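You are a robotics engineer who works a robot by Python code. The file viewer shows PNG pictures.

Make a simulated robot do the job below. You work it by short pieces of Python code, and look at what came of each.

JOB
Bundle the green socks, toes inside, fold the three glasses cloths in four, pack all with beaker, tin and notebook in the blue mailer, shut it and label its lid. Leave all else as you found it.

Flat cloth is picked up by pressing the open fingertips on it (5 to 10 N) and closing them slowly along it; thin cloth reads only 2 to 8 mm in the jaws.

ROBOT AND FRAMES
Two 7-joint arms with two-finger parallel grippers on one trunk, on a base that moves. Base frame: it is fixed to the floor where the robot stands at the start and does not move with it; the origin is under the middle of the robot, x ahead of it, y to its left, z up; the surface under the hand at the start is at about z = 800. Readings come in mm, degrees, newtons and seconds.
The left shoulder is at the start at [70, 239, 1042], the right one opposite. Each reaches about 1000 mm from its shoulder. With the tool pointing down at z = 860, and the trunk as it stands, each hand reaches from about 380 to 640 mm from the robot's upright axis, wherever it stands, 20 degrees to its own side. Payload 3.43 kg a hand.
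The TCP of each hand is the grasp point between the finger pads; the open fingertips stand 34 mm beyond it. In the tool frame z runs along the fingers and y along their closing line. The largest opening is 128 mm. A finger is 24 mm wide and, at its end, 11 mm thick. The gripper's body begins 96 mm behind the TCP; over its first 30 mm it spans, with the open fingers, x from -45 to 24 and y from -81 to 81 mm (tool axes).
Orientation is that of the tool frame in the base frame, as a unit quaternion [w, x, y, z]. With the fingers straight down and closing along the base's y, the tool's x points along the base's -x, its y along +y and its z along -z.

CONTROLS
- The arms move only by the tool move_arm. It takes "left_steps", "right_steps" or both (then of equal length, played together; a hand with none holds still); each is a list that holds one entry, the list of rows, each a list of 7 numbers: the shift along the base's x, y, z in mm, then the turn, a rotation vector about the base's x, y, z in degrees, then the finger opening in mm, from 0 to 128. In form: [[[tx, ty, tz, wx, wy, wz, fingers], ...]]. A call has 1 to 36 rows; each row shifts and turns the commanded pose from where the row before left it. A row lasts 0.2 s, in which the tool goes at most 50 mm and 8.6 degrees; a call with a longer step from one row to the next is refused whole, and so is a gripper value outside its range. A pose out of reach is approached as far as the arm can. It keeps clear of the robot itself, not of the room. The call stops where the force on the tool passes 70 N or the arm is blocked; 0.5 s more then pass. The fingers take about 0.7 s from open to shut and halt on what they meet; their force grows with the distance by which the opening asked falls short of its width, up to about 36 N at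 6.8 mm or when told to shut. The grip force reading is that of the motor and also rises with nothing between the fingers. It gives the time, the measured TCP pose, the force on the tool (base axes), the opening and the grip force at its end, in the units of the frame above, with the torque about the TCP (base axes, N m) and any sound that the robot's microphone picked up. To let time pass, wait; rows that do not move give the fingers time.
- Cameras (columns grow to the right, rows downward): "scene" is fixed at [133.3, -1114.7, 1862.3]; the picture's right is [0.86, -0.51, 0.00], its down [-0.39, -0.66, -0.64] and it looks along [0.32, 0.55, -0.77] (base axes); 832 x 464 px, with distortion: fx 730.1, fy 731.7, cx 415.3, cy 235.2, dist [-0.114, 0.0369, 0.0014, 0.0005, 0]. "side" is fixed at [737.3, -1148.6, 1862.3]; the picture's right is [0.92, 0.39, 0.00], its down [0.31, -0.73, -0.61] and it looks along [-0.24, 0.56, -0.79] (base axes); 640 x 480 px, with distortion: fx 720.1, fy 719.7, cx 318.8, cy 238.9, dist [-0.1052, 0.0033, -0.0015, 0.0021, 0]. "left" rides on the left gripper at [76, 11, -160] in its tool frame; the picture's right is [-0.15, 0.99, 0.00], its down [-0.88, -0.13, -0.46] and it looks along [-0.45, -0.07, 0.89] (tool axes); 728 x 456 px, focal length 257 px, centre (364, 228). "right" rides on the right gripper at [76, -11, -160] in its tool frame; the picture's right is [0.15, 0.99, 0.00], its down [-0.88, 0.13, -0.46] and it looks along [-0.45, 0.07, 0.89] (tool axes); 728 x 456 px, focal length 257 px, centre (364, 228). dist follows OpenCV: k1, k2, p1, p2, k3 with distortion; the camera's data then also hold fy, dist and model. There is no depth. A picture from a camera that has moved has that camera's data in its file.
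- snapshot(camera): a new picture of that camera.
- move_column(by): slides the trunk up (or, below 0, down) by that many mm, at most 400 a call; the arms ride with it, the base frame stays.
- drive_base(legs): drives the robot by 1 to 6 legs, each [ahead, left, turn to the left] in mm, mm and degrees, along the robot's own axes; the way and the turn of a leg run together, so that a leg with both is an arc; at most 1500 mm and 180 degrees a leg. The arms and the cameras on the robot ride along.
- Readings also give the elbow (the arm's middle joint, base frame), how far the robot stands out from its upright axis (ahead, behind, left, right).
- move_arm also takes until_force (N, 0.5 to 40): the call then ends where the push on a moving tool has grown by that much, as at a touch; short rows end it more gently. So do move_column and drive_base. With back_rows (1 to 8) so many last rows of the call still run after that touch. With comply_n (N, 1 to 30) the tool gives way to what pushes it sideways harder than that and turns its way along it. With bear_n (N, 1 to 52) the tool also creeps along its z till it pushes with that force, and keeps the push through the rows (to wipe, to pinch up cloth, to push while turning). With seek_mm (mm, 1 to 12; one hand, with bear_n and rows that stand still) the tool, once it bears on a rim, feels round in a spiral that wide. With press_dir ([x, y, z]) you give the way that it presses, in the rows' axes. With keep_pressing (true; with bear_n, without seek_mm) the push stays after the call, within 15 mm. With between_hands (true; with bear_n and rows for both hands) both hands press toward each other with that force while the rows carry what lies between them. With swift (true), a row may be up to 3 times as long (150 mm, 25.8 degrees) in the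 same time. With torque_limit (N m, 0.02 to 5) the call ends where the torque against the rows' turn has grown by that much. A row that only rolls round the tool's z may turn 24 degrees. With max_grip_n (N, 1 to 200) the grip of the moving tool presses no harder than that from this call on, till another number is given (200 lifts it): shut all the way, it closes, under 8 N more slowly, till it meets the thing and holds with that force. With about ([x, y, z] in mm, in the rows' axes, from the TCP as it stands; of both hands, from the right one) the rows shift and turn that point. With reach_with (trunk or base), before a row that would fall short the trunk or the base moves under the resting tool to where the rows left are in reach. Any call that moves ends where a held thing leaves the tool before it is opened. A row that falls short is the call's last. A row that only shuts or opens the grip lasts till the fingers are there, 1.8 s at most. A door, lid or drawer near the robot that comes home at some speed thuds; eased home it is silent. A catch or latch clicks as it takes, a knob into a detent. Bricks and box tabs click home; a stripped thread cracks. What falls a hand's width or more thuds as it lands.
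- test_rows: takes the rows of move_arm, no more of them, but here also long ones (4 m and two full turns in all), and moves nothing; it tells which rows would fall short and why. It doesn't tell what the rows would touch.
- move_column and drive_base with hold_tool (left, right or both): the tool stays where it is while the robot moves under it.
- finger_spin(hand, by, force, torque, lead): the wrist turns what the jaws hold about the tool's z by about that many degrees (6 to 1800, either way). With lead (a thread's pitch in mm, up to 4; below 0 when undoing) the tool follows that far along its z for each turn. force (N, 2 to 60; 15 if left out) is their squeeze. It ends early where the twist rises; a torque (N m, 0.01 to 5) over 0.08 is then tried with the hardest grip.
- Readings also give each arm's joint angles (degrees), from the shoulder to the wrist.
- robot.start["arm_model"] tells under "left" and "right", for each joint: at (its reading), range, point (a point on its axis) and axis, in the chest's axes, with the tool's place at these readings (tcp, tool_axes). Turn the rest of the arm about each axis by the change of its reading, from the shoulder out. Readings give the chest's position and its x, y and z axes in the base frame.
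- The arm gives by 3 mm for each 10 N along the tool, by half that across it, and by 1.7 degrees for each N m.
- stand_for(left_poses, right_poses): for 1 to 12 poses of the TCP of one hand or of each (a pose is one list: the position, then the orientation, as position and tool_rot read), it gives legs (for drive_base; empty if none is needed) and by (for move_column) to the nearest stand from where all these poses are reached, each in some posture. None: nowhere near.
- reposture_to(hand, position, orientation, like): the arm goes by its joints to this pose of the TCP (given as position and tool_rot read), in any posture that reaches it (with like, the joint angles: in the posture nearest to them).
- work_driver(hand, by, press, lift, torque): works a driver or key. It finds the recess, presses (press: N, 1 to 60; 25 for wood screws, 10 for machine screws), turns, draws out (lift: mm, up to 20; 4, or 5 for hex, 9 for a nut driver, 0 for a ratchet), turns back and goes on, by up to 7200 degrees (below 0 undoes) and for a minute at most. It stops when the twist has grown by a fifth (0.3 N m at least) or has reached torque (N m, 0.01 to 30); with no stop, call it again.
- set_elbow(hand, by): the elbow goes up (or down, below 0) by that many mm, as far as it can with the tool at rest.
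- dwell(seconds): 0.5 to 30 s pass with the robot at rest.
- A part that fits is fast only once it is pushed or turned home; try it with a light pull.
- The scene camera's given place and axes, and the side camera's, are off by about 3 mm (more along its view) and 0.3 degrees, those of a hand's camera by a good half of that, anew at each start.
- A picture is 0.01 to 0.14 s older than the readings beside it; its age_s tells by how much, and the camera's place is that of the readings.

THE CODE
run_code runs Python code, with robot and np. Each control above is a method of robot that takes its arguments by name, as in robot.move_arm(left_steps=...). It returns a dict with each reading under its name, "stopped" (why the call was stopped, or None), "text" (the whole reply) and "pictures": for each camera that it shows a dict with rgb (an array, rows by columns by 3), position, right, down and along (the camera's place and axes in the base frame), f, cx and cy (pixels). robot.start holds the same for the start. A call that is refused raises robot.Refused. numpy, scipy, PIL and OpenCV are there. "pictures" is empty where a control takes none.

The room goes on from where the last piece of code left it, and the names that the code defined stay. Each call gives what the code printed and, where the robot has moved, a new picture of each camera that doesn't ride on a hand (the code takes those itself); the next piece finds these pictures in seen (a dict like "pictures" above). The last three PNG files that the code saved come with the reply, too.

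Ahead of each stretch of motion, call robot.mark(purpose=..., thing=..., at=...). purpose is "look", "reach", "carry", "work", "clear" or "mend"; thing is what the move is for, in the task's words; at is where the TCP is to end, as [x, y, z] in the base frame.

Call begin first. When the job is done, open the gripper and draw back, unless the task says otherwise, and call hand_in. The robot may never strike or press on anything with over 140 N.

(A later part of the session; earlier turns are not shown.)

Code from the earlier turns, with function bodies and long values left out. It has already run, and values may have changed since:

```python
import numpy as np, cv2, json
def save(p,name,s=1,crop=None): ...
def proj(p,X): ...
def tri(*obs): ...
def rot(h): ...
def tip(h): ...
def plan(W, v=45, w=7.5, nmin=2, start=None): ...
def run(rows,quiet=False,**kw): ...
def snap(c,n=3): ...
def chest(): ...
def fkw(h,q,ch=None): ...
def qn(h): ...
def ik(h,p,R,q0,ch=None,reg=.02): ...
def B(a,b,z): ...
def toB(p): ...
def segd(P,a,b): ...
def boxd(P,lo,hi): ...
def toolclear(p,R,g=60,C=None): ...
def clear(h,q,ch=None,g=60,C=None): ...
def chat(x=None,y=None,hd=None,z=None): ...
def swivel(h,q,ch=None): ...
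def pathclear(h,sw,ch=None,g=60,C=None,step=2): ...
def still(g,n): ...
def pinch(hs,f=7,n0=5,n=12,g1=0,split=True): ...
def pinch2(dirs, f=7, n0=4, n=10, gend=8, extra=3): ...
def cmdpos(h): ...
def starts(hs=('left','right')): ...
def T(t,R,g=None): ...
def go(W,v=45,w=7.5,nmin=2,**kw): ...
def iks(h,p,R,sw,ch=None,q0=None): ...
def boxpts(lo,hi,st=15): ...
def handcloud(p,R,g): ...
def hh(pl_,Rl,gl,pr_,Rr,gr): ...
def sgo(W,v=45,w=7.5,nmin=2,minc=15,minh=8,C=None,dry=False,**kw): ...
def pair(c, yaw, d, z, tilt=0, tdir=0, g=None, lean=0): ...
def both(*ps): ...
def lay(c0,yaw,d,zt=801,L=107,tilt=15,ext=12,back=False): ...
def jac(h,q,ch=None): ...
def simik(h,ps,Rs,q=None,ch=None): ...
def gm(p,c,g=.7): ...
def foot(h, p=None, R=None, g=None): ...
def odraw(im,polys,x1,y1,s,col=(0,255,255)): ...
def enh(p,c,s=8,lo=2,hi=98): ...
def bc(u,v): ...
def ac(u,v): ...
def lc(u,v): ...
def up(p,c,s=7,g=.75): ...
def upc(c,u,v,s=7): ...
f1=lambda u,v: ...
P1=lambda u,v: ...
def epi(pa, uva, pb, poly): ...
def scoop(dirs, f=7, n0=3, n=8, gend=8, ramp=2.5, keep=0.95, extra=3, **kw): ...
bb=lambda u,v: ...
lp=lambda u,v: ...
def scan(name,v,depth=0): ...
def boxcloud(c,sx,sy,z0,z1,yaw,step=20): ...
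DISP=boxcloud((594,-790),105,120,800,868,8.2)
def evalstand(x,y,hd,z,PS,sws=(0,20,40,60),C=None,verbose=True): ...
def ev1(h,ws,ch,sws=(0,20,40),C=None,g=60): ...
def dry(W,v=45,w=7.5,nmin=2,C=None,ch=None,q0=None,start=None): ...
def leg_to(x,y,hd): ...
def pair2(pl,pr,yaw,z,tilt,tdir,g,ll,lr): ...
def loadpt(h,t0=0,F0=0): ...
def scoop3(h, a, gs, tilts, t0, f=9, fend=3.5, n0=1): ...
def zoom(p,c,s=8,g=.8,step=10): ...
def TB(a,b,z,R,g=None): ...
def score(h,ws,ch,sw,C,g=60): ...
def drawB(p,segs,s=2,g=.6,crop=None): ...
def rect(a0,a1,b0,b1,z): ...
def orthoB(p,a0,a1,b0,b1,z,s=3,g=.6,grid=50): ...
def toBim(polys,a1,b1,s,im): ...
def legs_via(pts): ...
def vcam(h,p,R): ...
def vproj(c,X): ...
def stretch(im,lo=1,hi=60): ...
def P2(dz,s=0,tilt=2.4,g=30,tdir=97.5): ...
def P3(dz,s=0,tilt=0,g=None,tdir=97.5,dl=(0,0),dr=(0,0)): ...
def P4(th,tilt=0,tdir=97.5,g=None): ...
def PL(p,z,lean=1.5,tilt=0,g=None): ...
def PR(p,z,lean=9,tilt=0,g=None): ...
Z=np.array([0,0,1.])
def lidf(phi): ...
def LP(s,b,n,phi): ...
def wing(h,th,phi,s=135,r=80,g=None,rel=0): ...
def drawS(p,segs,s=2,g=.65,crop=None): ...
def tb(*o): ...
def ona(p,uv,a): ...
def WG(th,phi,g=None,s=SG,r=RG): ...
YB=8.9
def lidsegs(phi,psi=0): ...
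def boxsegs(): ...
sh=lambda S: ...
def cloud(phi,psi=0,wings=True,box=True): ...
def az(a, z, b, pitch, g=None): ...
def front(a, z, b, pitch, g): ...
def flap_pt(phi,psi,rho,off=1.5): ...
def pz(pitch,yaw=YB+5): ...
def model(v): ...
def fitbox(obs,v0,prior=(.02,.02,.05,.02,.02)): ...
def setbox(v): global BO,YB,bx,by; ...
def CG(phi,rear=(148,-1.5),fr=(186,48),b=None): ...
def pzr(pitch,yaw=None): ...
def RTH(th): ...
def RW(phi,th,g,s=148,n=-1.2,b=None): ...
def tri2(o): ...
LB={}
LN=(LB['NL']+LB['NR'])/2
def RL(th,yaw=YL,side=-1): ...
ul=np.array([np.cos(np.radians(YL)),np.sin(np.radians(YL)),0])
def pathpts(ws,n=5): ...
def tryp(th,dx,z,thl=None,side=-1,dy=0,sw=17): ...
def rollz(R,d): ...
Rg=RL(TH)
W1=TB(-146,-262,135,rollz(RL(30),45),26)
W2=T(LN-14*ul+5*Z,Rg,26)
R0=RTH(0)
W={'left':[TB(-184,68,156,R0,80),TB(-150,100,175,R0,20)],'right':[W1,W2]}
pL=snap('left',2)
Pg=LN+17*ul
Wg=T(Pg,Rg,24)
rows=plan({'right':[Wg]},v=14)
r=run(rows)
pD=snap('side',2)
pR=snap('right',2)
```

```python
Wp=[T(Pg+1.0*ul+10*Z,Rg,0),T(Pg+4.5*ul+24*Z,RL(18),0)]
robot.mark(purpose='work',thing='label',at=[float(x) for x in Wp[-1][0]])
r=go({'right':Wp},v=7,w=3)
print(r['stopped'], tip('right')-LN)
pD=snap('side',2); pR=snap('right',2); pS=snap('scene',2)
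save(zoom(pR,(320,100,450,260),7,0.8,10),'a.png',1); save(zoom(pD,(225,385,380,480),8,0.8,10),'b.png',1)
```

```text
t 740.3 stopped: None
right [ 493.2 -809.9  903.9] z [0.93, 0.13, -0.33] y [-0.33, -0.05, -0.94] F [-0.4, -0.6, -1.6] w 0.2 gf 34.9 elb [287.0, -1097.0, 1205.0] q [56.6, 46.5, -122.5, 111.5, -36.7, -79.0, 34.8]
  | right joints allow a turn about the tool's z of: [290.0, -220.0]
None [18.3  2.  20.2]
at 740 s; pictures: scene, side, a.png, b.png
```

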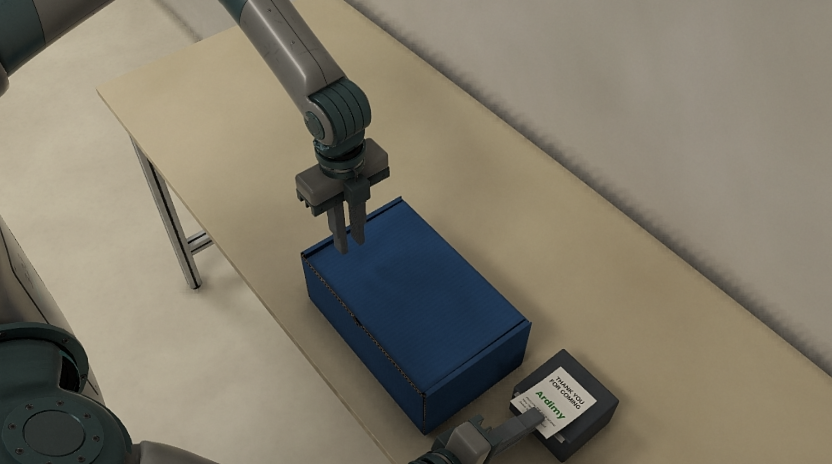

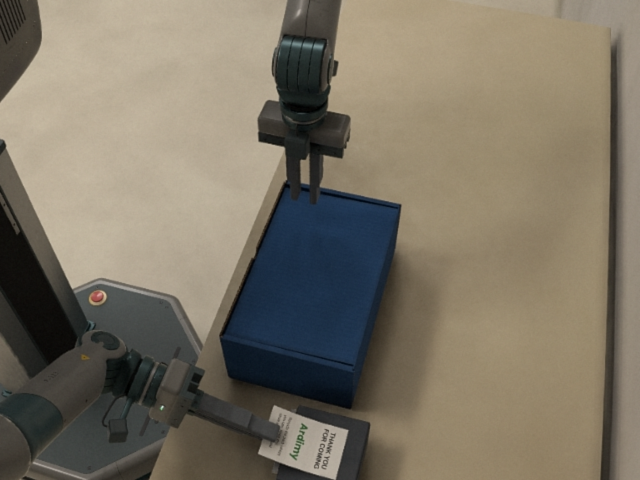

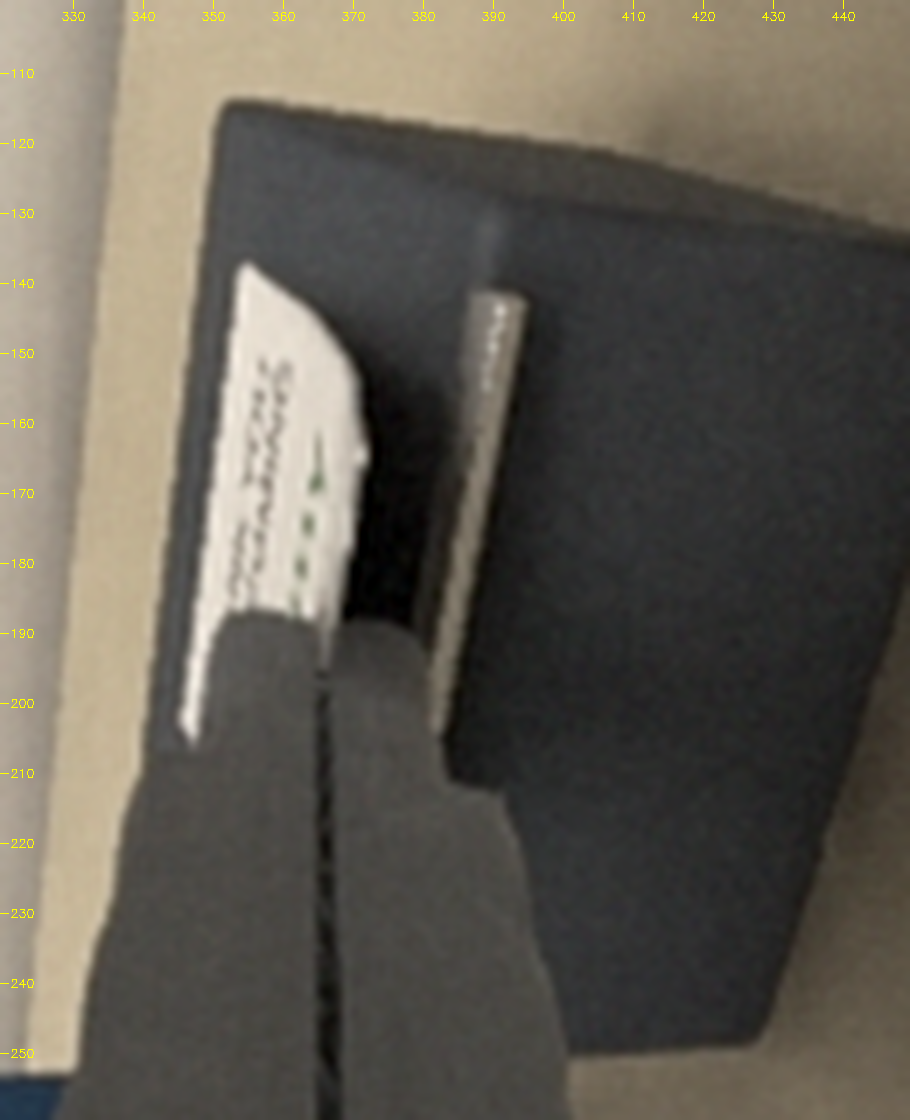

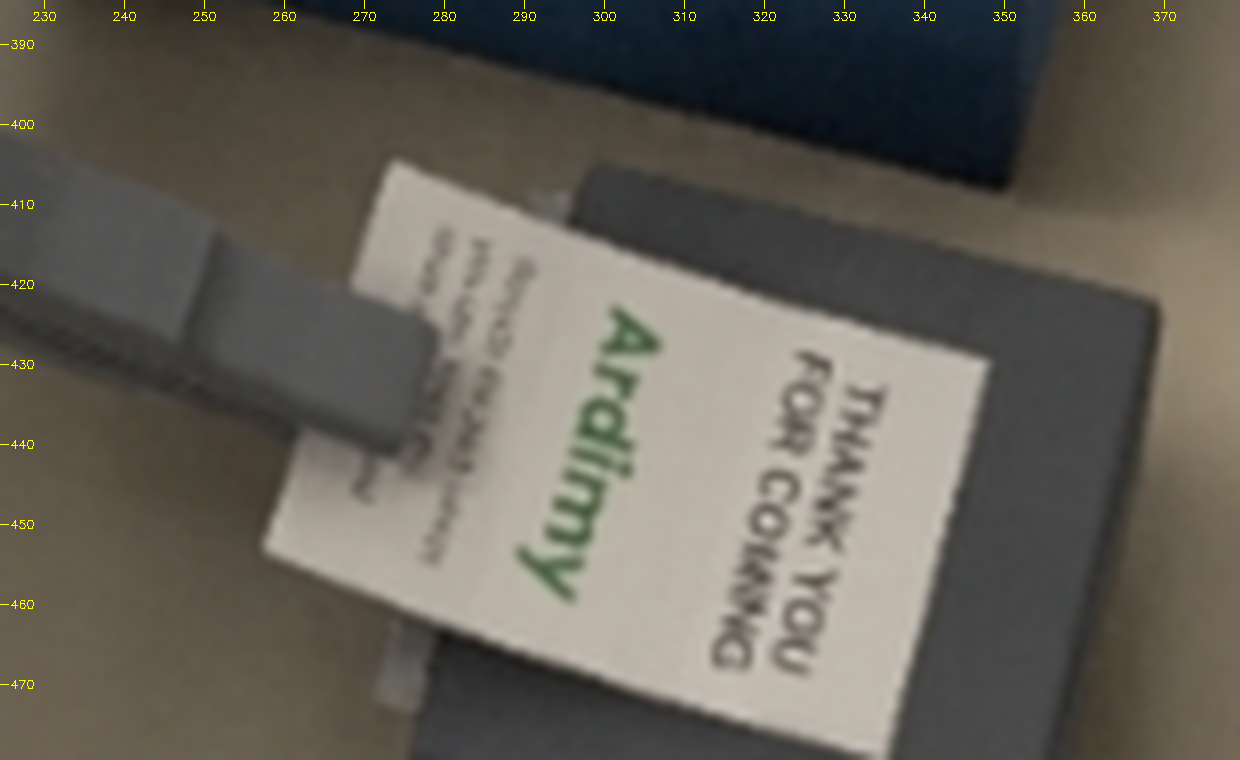

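```python
Wp=[T(Pg+11*ul+55*Z,RL(17),0),TB(-90,-250,185,RL(15,YB),0)]
robot.mark(purpose='carry',thing='label',at=[float(x) for x in Wp[-1][0]])
r=go({'right':Wp},v=22,w=3)
print(r['stopped'], toB(tip('right')))
pD=snap('side',2); pR=snap('right',2); pS=snap('scene',2); pL=snap('left',2)
save(zoom(pR,(300,100,480,280),6,0.8,10),'a.png',1); save(zoom(pD,(205,335,400,480),6,0.8,10),'b.png',1); save(zoom(pS,(460,300,640,464),6,0.8,10),'c.png',1)
```

```text
t 741.9 stopped: None
right [ 486.  -790.6  994.4] z [0.96, 0.13, -0.26] y [-0.26, -0.04, -0.96] F [-0.3, -0.7, -1.5] w 0.2 gf 34.4 elb [293.0, -1108.0, 1232.0] q [61.2, 48.9, -120.5, 124.3, -35.2, -86.6, 26.6]
  | right joints allow a turn about the tool's z of: [280.0, -210.0]
None [ -89.1 -250.1  185.4]
at 742 s; pictures: scene, side, a.png, b.png, c.png
```

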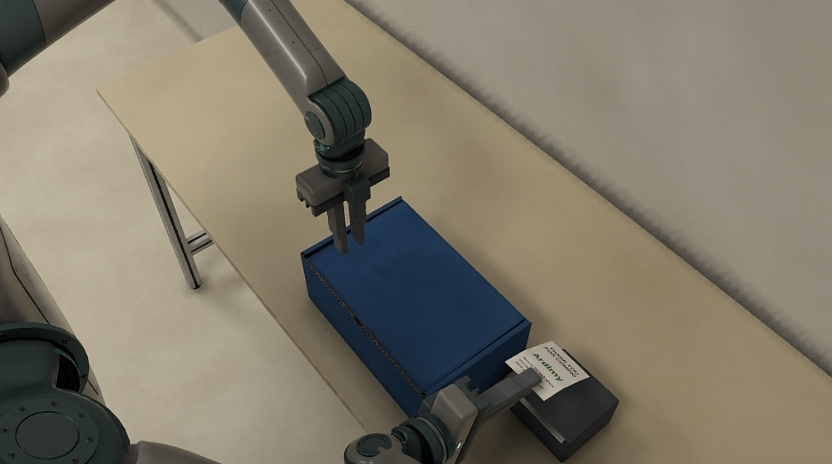

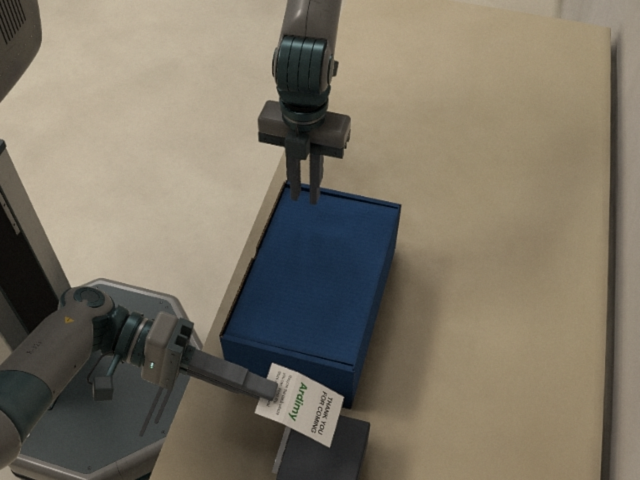

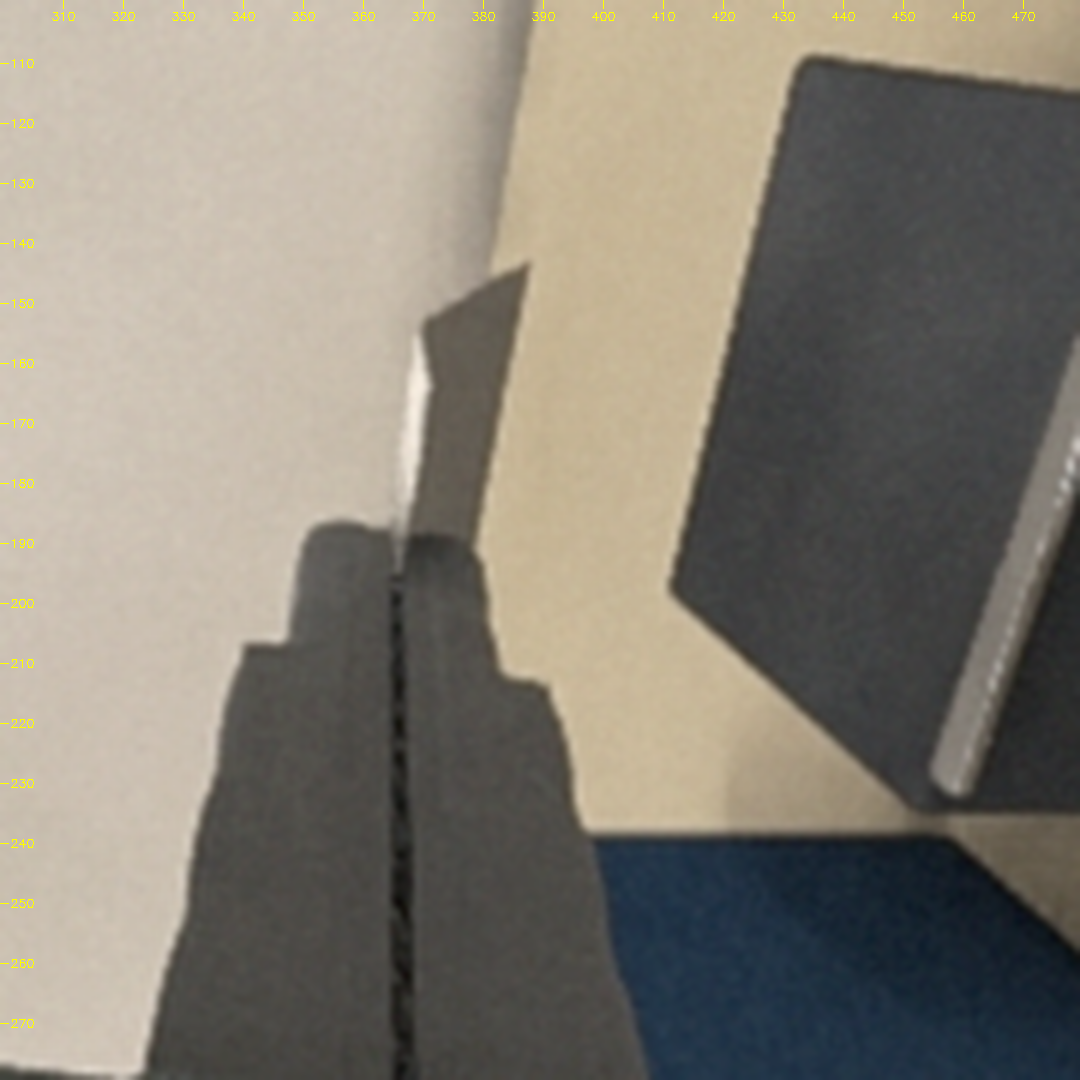

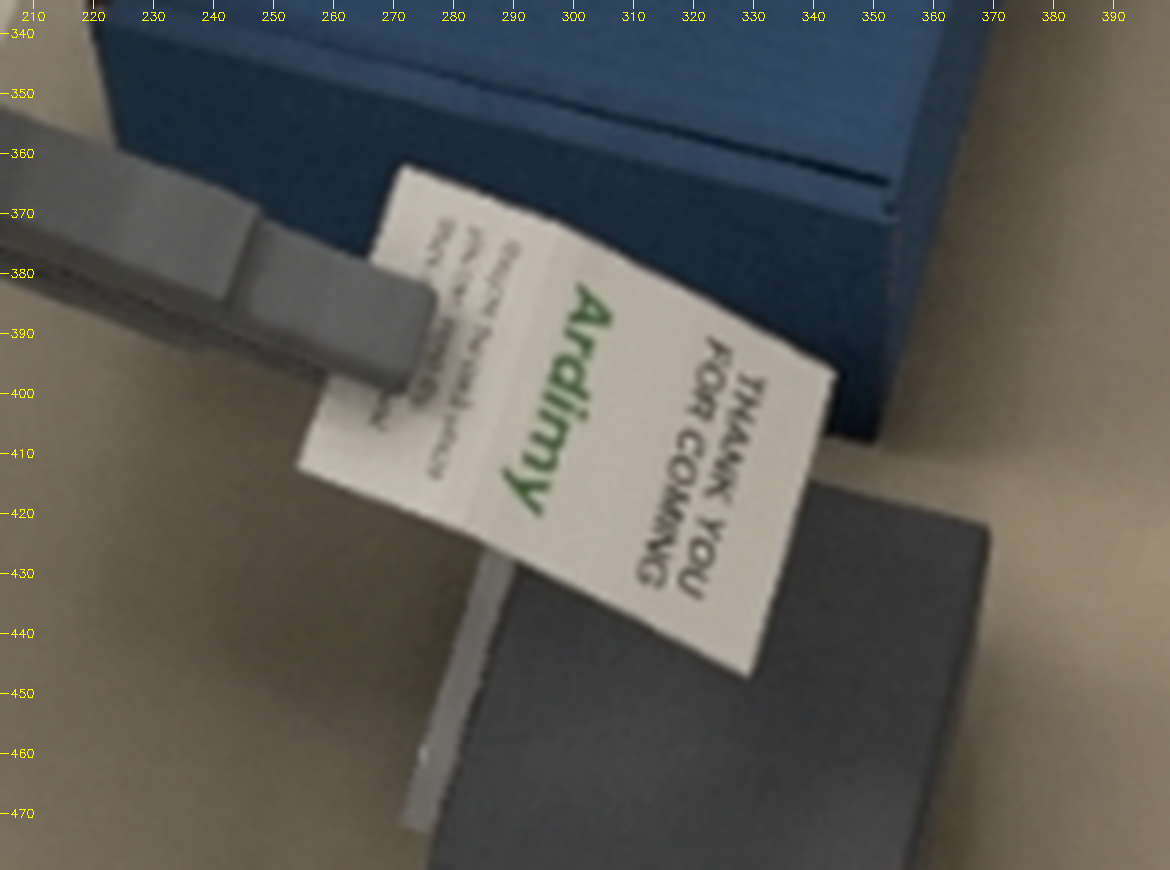

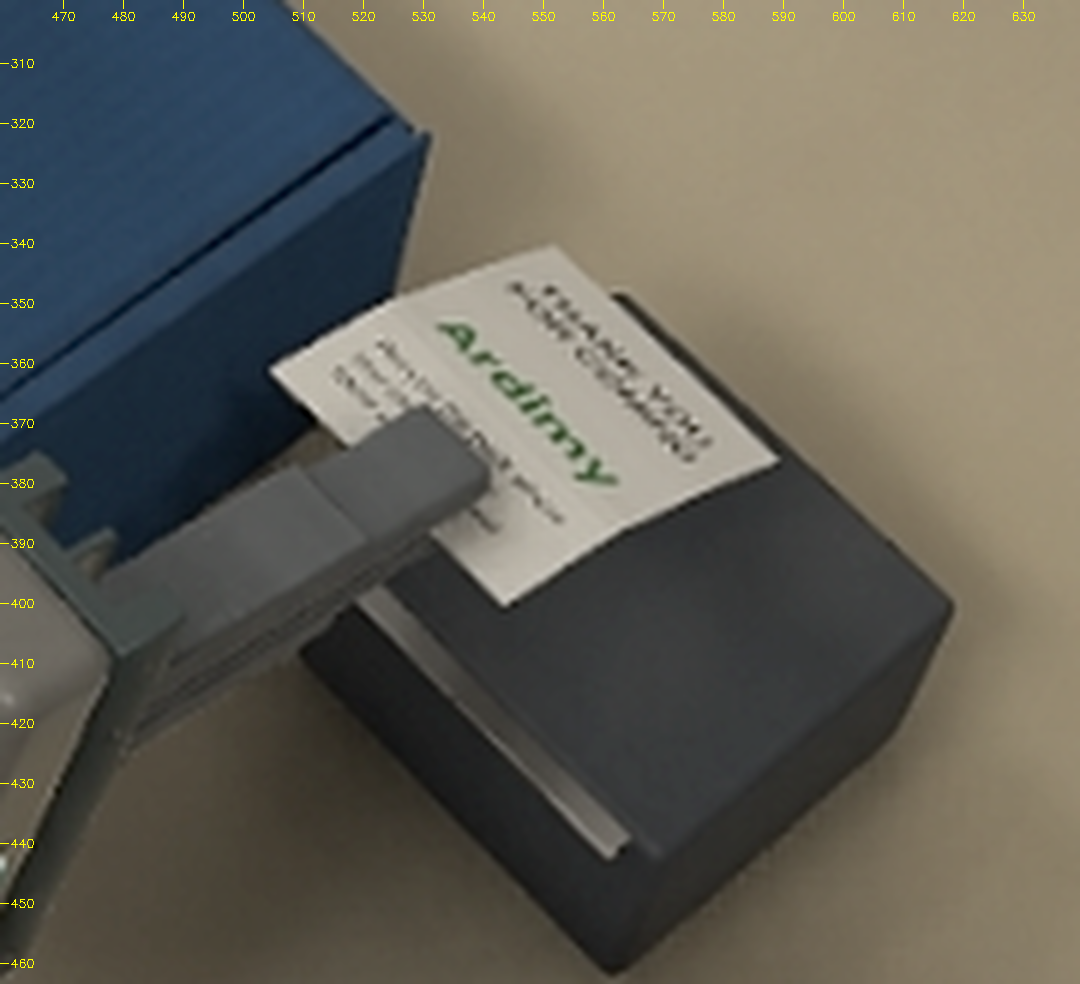

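```python
Rt=rot('right'); pt=tip('right')
def onplane(p,uv,P0,n):
    d=np.array(p['along'])+(uv[0]-p['cx'])/p['f']*np.array(p['right'])+(uv[1]-p['cy'])/p['f']*np.array(p['down'])
    c=np.array(p['position']); return c+d*((P0-c)@n)/(d@n)
for uv in [(387.7,143.2),(369.8,153),(371.3,163.5)]:
    X=onplane(pR,uv,pt+38.6*Rt[:,0],Rt[:,0]); print(uv,Rt.T@(X-pt),toB(X)-toB(pt))
cs={'NL':((271.5,362),(504.2,361.2)),'NR':((253.8,412.4),(543.7,400.6)),'FL':((344,396.7),(551.8,340.3)),'FR':((329.6,447.6),(589.6,376)),'H1L':((298,371.8),(524.7,349)),'H1R':((281.5,423.3),(563.5,387.2))}
PP={}
for k,(u1,u2_) in cs.items():
    o=tri((pD,u1),(pS,u2_)); X=o[0] if isinstance(o,tuple) else o
    PP[k]=np.array(X); print(k,toB(np.array(X))-toB(pt))
print('reach',toB((PP['FL']+PP['FR'])/2)-toB((PP['NL']+PP['NR'])/2), toB((PP['H1L']+PP['H1R'])/2)-toB((PP['NL']+PP['NR'])/2))
```

```text
(387.7, 143.2) [38.6 18.9 78.7] [ 71.2 -38.2 -39. ]
(369.8, 153) [38.6 -0.9 12.4] [ 12.5 -38.5  -2.4]
(371.3, 163.5) [ 38.6  -0.6 -22.9] [-21.7 -38.7   6.6]
NL [-18.   46.6   0.1]
NR [-17.  -30.7   1.1]
FL [ 85.6  48.4 -51.8]
FR [ 86.2 -29.3 -50.9]
H1L [20.2 45.3 -5.5]
H1R [ 21.2 -31.4  -6.2]
reach [103.4   1.6 -52. ] [38.2 -1.  -6.4]
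at 742 s; pictures: none, as the robot has not moved
```

```python
W={'left':[TB(-95,108,180,R0,6),TB(-62,82,172,R0,0)],'right':[TB(-105,-150,205,RL(15,YB),0),TB(-127,0,186,RL(15,YB),0)]}
robot.mark(purpose='carry',thing='label',at=[float(x) for x in W['right'][-1][0]])
r=sgo(W,v=36,w=6,C=cloud(0,90),minc=10)
print(r['stopped'], toB(tip('right')), toB(tip('left')))
pD=snap('side',3); pR=snap('right',2); pS=snap('scene',3); pL=snap('left',2)
save(zoom(pD,(205,165,415,385),5,0.8,10),'b.png',1); save(zoom(pS,(290,185,545,440),4,0.8,10),'c.png',1); save(zoom(pR,(200,0,560,300),3,0.7,20),'a.png',1)
```

```text
left sw 25 min ('fing', 43) row 9 of 9 maxerr 0.0 qend [  93.5   17.6 -119.9   88.9   94.4  -61.3  -21.2]
right sw 22 min ('fing', 41) row 9 of 9 maxerr 1.7 qend [  65.5    7.5 -127.3  115.6  -13.  -115.    32.5]
hands (('fing', 75), 9)
t 744.9 stopped: None
left [ 503.8 -452.5 1005.2] z [0.0, -0.01, -1.0] y [0.99, 0.13, 0.0] F [-0.3, -0.2, 0.3] w 0.0 gf 26.9 elb [330.0, -203.0, 1400.0] q [93.2, 18.5, -119.0, 90.0, 93.2, -61.6, -20.4]
right [ 416.8 -547.1  995.2] z [0.96, 0.12, -0.26] y [-0.25, -0.03, -0.97] F [-0.7, -0.8, -1.1] w 0.2 gf 35.4 elb [283.0, -900.0, 1077.0] q [41.8, 17.2, -99.5, 116.0, -36.8, -102.7, 2.5]
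  | left joints allow a turn about the tool's z of: [150.0, -200.0]
  | right joints allow a turn about the tool's z of: [220.0, -200.0]
None [-127.2   -0.1  186.5] [-62.   82.7 171.2]
at 745 s; pictures: scene, side, b.png, c.png, a.png
```

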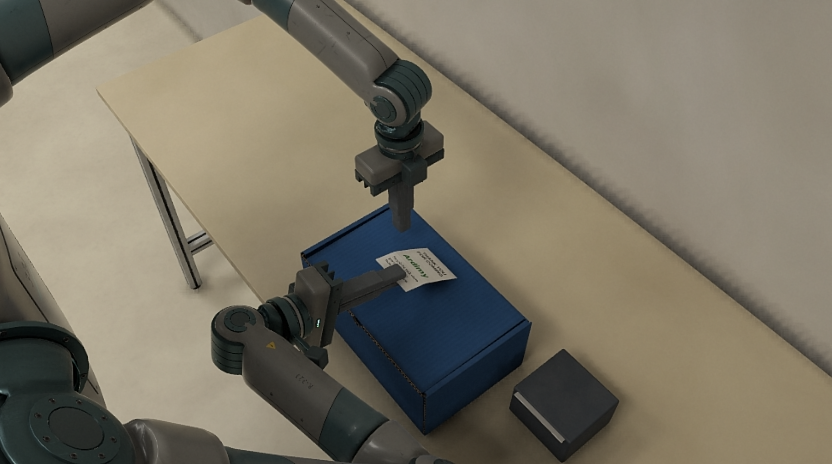

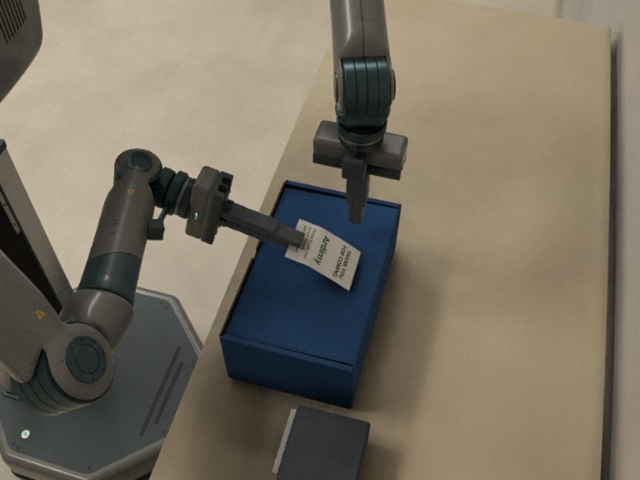

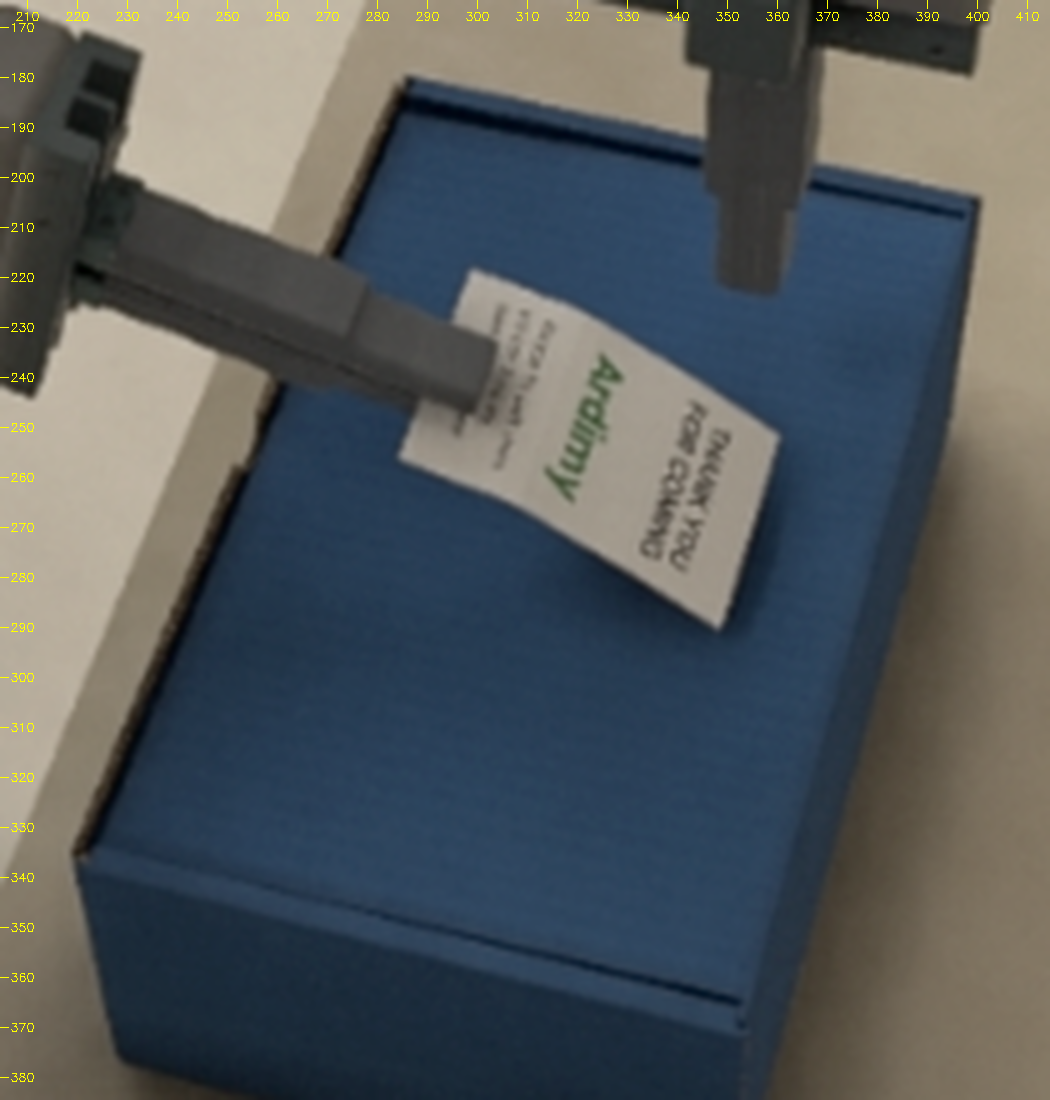

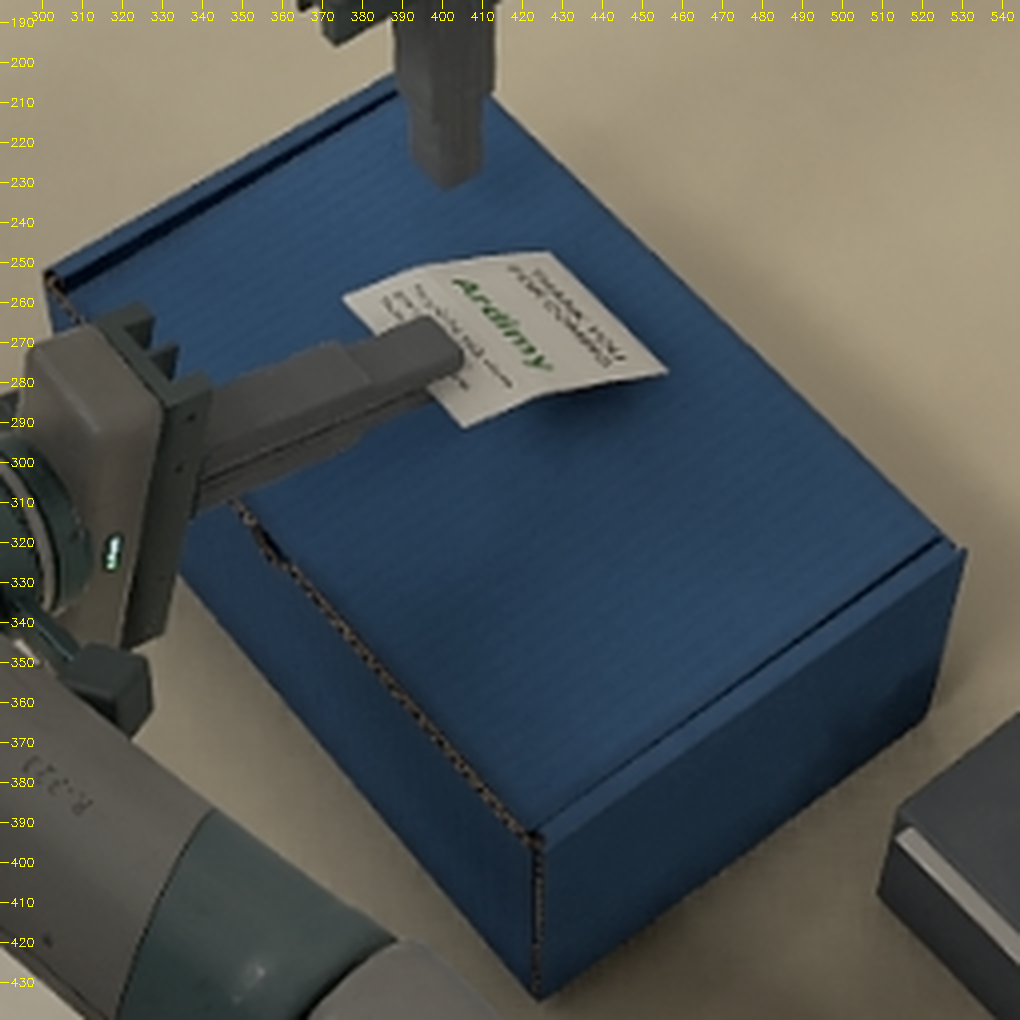

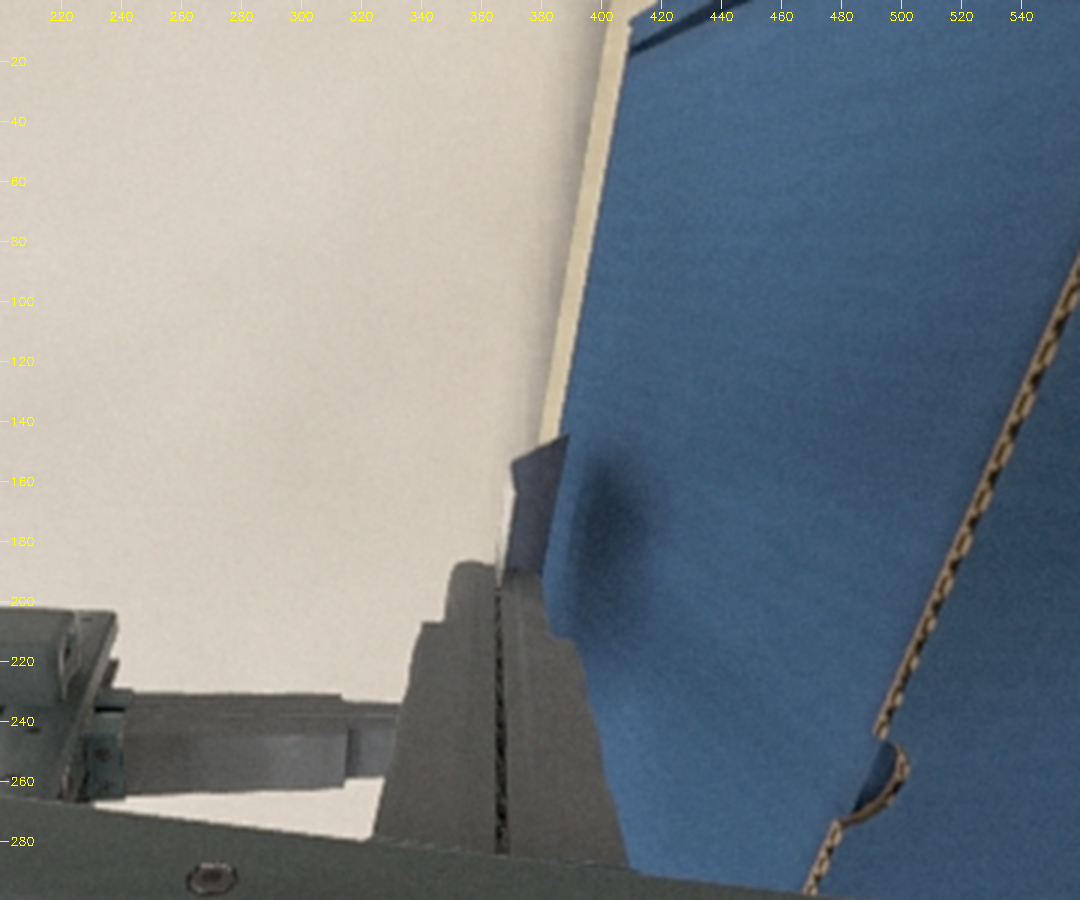

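```python
cs={'NL':((298.5,218),(375,259)),'NR':((284,256.2),(405.5,291.8)),'FL':((361,251.6),(426.8,247)),'FR':((348.6,290.8),(457,277.5)),
    'box frontR':((219.8,335.5),(424,394.5)),'box backR':((354,371.5),(531.5,321.7)),'box frontL':((286,180),(301,252))}
for k,(u1,u2_) in cs.items():
    o=tri((pD,u1),(pS,u2_)); X=o[0] if isinstance(o,tuple) else o
    PP[k]=toB(np.array(X)); print(k,PP[k])
print((PP['FL']+PP['FR'])/2,(PP['NL']+PP['NR'])/2,(PP['box frontR']+PP['box frontL'])/2)
```

```text
NL [-144.8   47.7  188.3]
NR [-144.4  -28.6  187.1]
FL [-41.5  50.4 135.4]
FR [-41.8 -27.3 134.8]
box frontR [-207.1 -154.3  129.8]
box backR [  -0.4 -155.8  125.7]
box frontL [-207.1  173.2  127.1]
[-41.7  11.5 135.1] [-144.6    9.6  187.7] [-207.1    9.4  128.5]
at 745 s; pictures: none, as the robot has not moved
```

```python
Wl=[TB(-127.2,0,177.8,RL(15,YB),0),TB(-132.6,0,168,RL(15.3,YB),0),TB(-136.4,0,158,RL(16,YB),0),TB(-138.6,0,148,RL(16.7,YB),0),TB(-139.4,0,140.8,RL(17.5,YB),0)]
robot.mark(purpose='carry',thing='label',at=[float(x) for x in Wl[-1][0]])
r=sgo({'right':Wl},v=6,w=3,C=DISP)
print(r['stopped'], toB(tip('right')))
pD=snap('side',3); pR=snap('right',2); pS=snap('scene',3)
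save(zoom(pD,(245,205,385,315),8,0.8,10),'b.png',1); save(zoom(pS,(340,225,480,335),8,0.8,10),'c.png',1); save(zoom(pR,(300,100,460,280),6,0.7,10),'a.png',1)
```

```text
right sw -27 min ('fing', 214) row 9 of 9 maxerr 0.0 qend [  39.9   17.2 -101.5  111.7  -35.8 -100.3    6.7]
hands (('fing', 76), 0)
t 747.0 stopped: None
right [ 405.4 -548.4  950.5] z [0.95, 0.11, -0.3] y [-0.3, -0.04, -0.95] F [-0.2, -0.2, -1.2] w 0.2 gf 34.4 elb [264.0, -901.0, 1061.0] q [38.5, 17.1, -99.9, 111.7, -37.1, -99.9, 4.9]
  | right joints allow a turn about the tool's z of: [210.0, -230.0]
None [-139.2   -0.1  140.2]
at 747 s; pictures: scene, side, b.png, c.png, a.png
```

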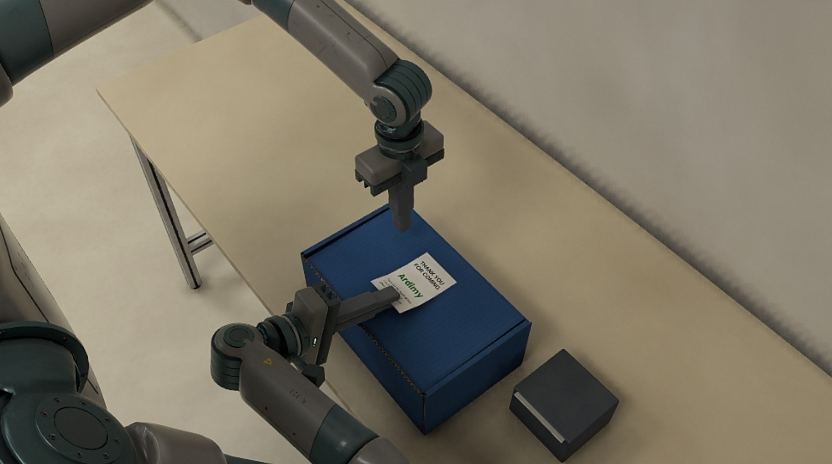

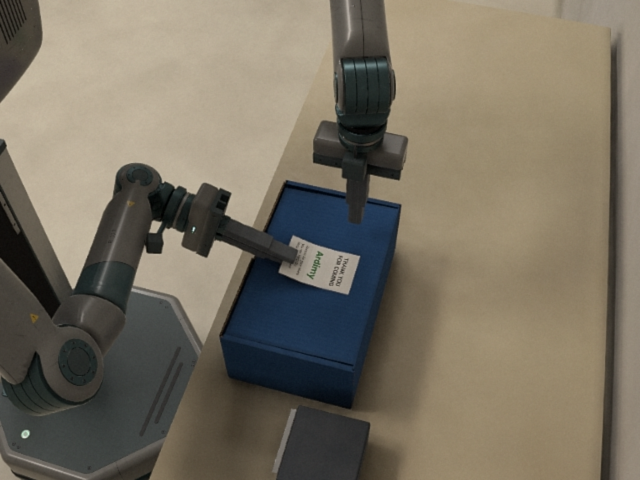

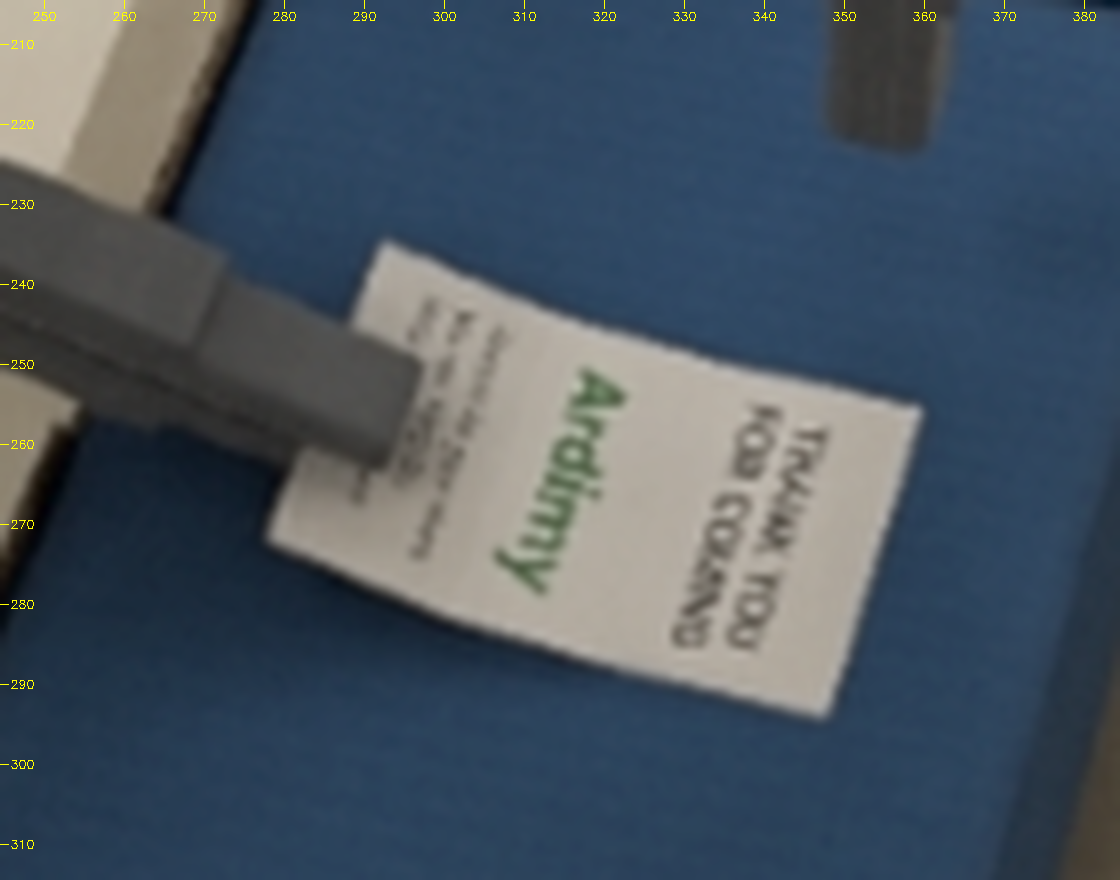

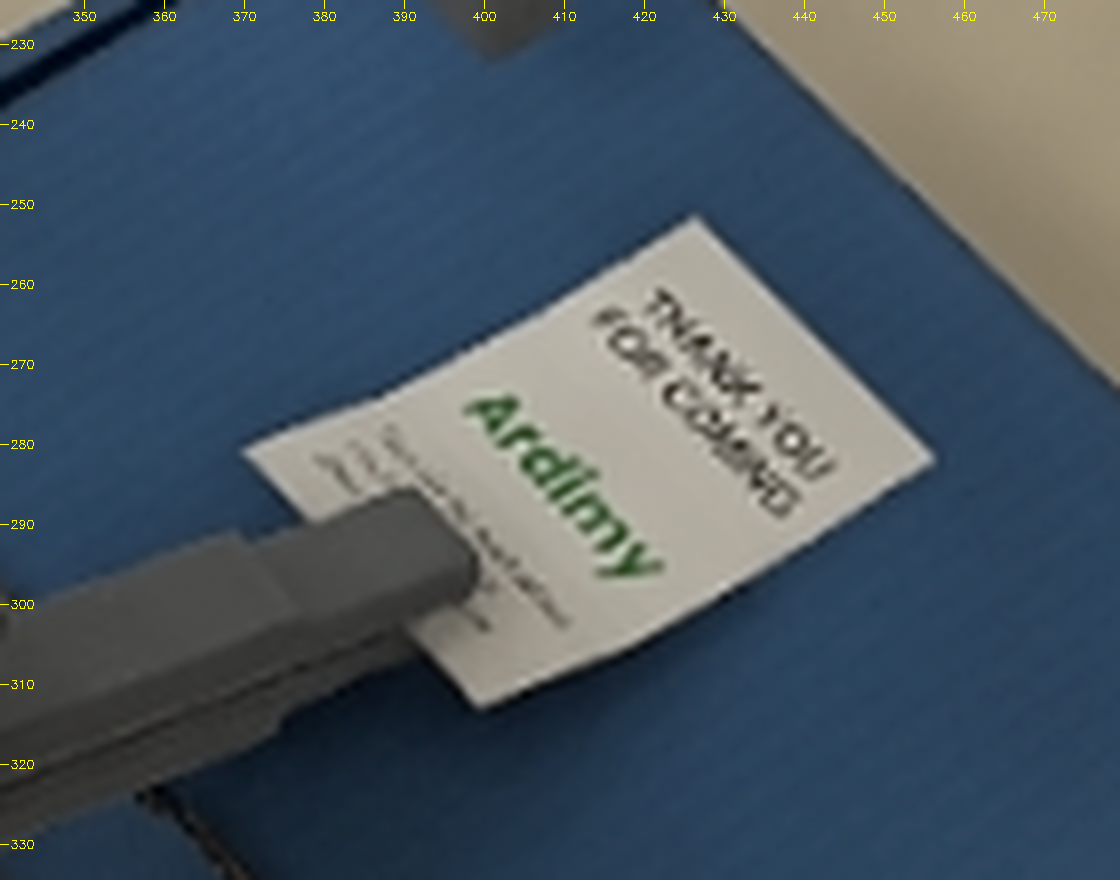

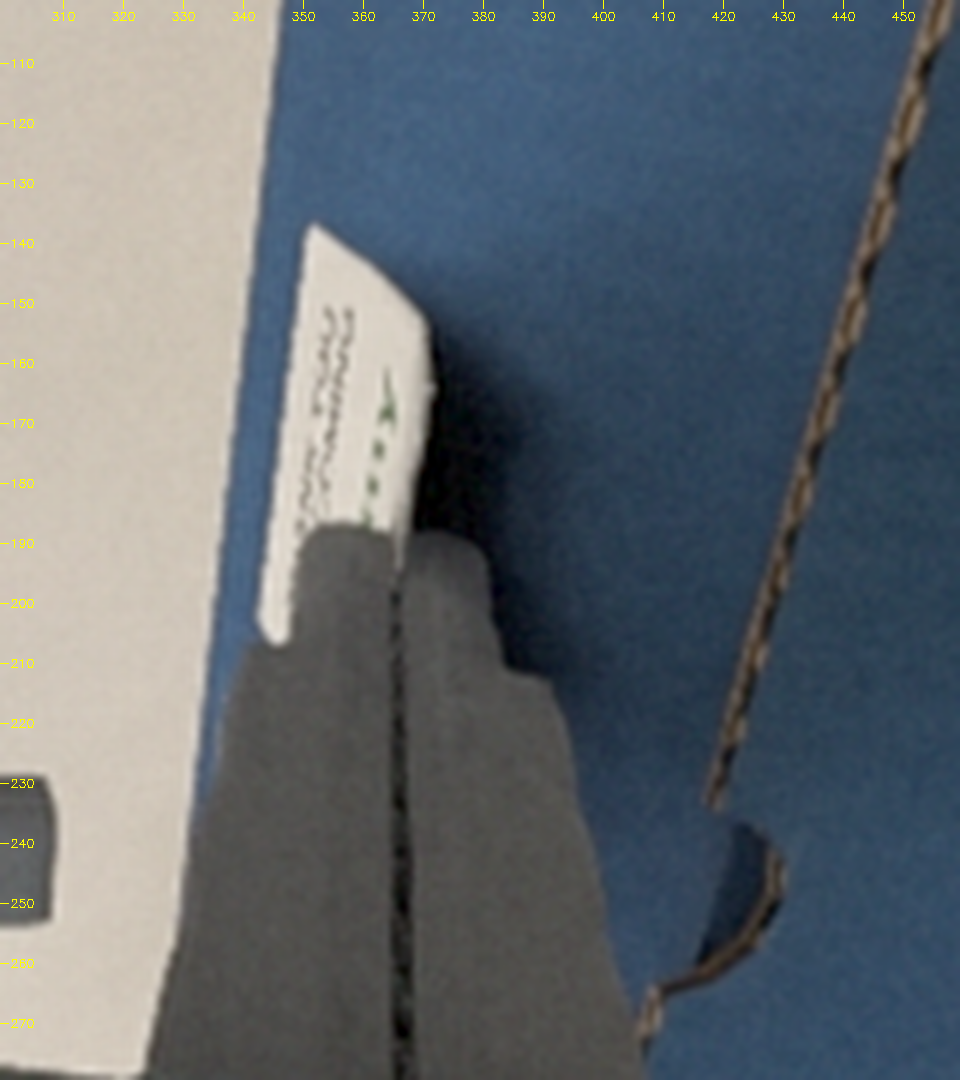

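```python
robot.mark(purpose='work',thing='label',at=[float(x) for x in TB(-61,0,129,R0)[0]])
r=sgo({'left':[TB(-61,25,160,R0,0),TB(-61,0,137,R0,0)]},v=28,C=DISP)
r=run({'left':[[0,0,-2.2,0,0,0,0]]*7},until_force=7)
print(r['stopped'], toB(tip('left')))
print(r['text'][:400])
pD=snap('side',3); pR=snap('right',2); pS=snap('scene',3)
save(zoom(pD,(245,205,385,315),8,0.8,10),'b.png',1); save(zoom(pR,(260,100,460,280),5,0.7,10),'a.png',1)
```

```text
left sw 24 min ('fing', 204) row 5 of 5 maxerr 0.0 qend [  88.9    7.  -119.2   79.5   94.6  -61.1  -18.9]
hands (('fing', 59), 4)
t 748.5 stopped: None
left [ 515.6 -535.2  970.9] z [-0.0, 0.01, -1.0] y [0.99, 0.13, -0.0] F [-0.8, 0.0, -0.7] w 0.0 gf 27.3 elb [353.0, -282.0, 1367.0] q [88.5, 7.5, -118.1, 80.2, 93.3, -62.2, -18.1]
  | left joints allow a turn about the tool's z of: [150.0, -190.0]
t 750.3 stopped: stopped in row 7 (left hand): the force on the tool changed by as much as was asked; the commanded pose now lies on the row's line, as far along as the tool got
left [ 515.5 -535.4  964. ] z [-0.0, 0.01, -1.0] y [0.99, 0.13, -0.0] F [-0.8, -0.9, 1.1] w 0.0 gf 27.0 elb [354.0, -285.0, 1364.0] q [88.3, 7.1, -119.0, 79.7, 93.6, -61.2, -18.3]
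  | left joints allow a turn about the tool's z of: [150.0, -190.0]
  | stopped in row 7 (left hand): the force on the tool changed by as much as was asked; the commanded pose now lies on the row's line, as far along as the tool got
stopped in row 7 (left hand): the force on the tool changed by as much as was asked; the commanded pose now lies on the row's line, as far along as the tool got [-60.8  -0.6 130. ]
clock: 750.3
left_position: [515.5, -535.4, 964.0]
left_tool_rot: [-0.003, 0.661, 0.75, 0.001]
left_wrist_force: [-0.8, -0.9, 1.1]
left_wrist_torque: [0.05, -0.01, -0.03]
left_gripper_width: 0.0
left_grasp_force: 27.0
left_joint angles: [88.3, 7.1, -119.0, 79.7, 93.6, -61.2, -18.3]
left_elbow: [354.0, -285.0, 1364.0]
right_position: [405.5, -548.8, 950.6]
right_tool_rot: [-0.442, 0.605, -0.534, 0.
at 750 s; pictures: scene, side, b.png, a.png
```

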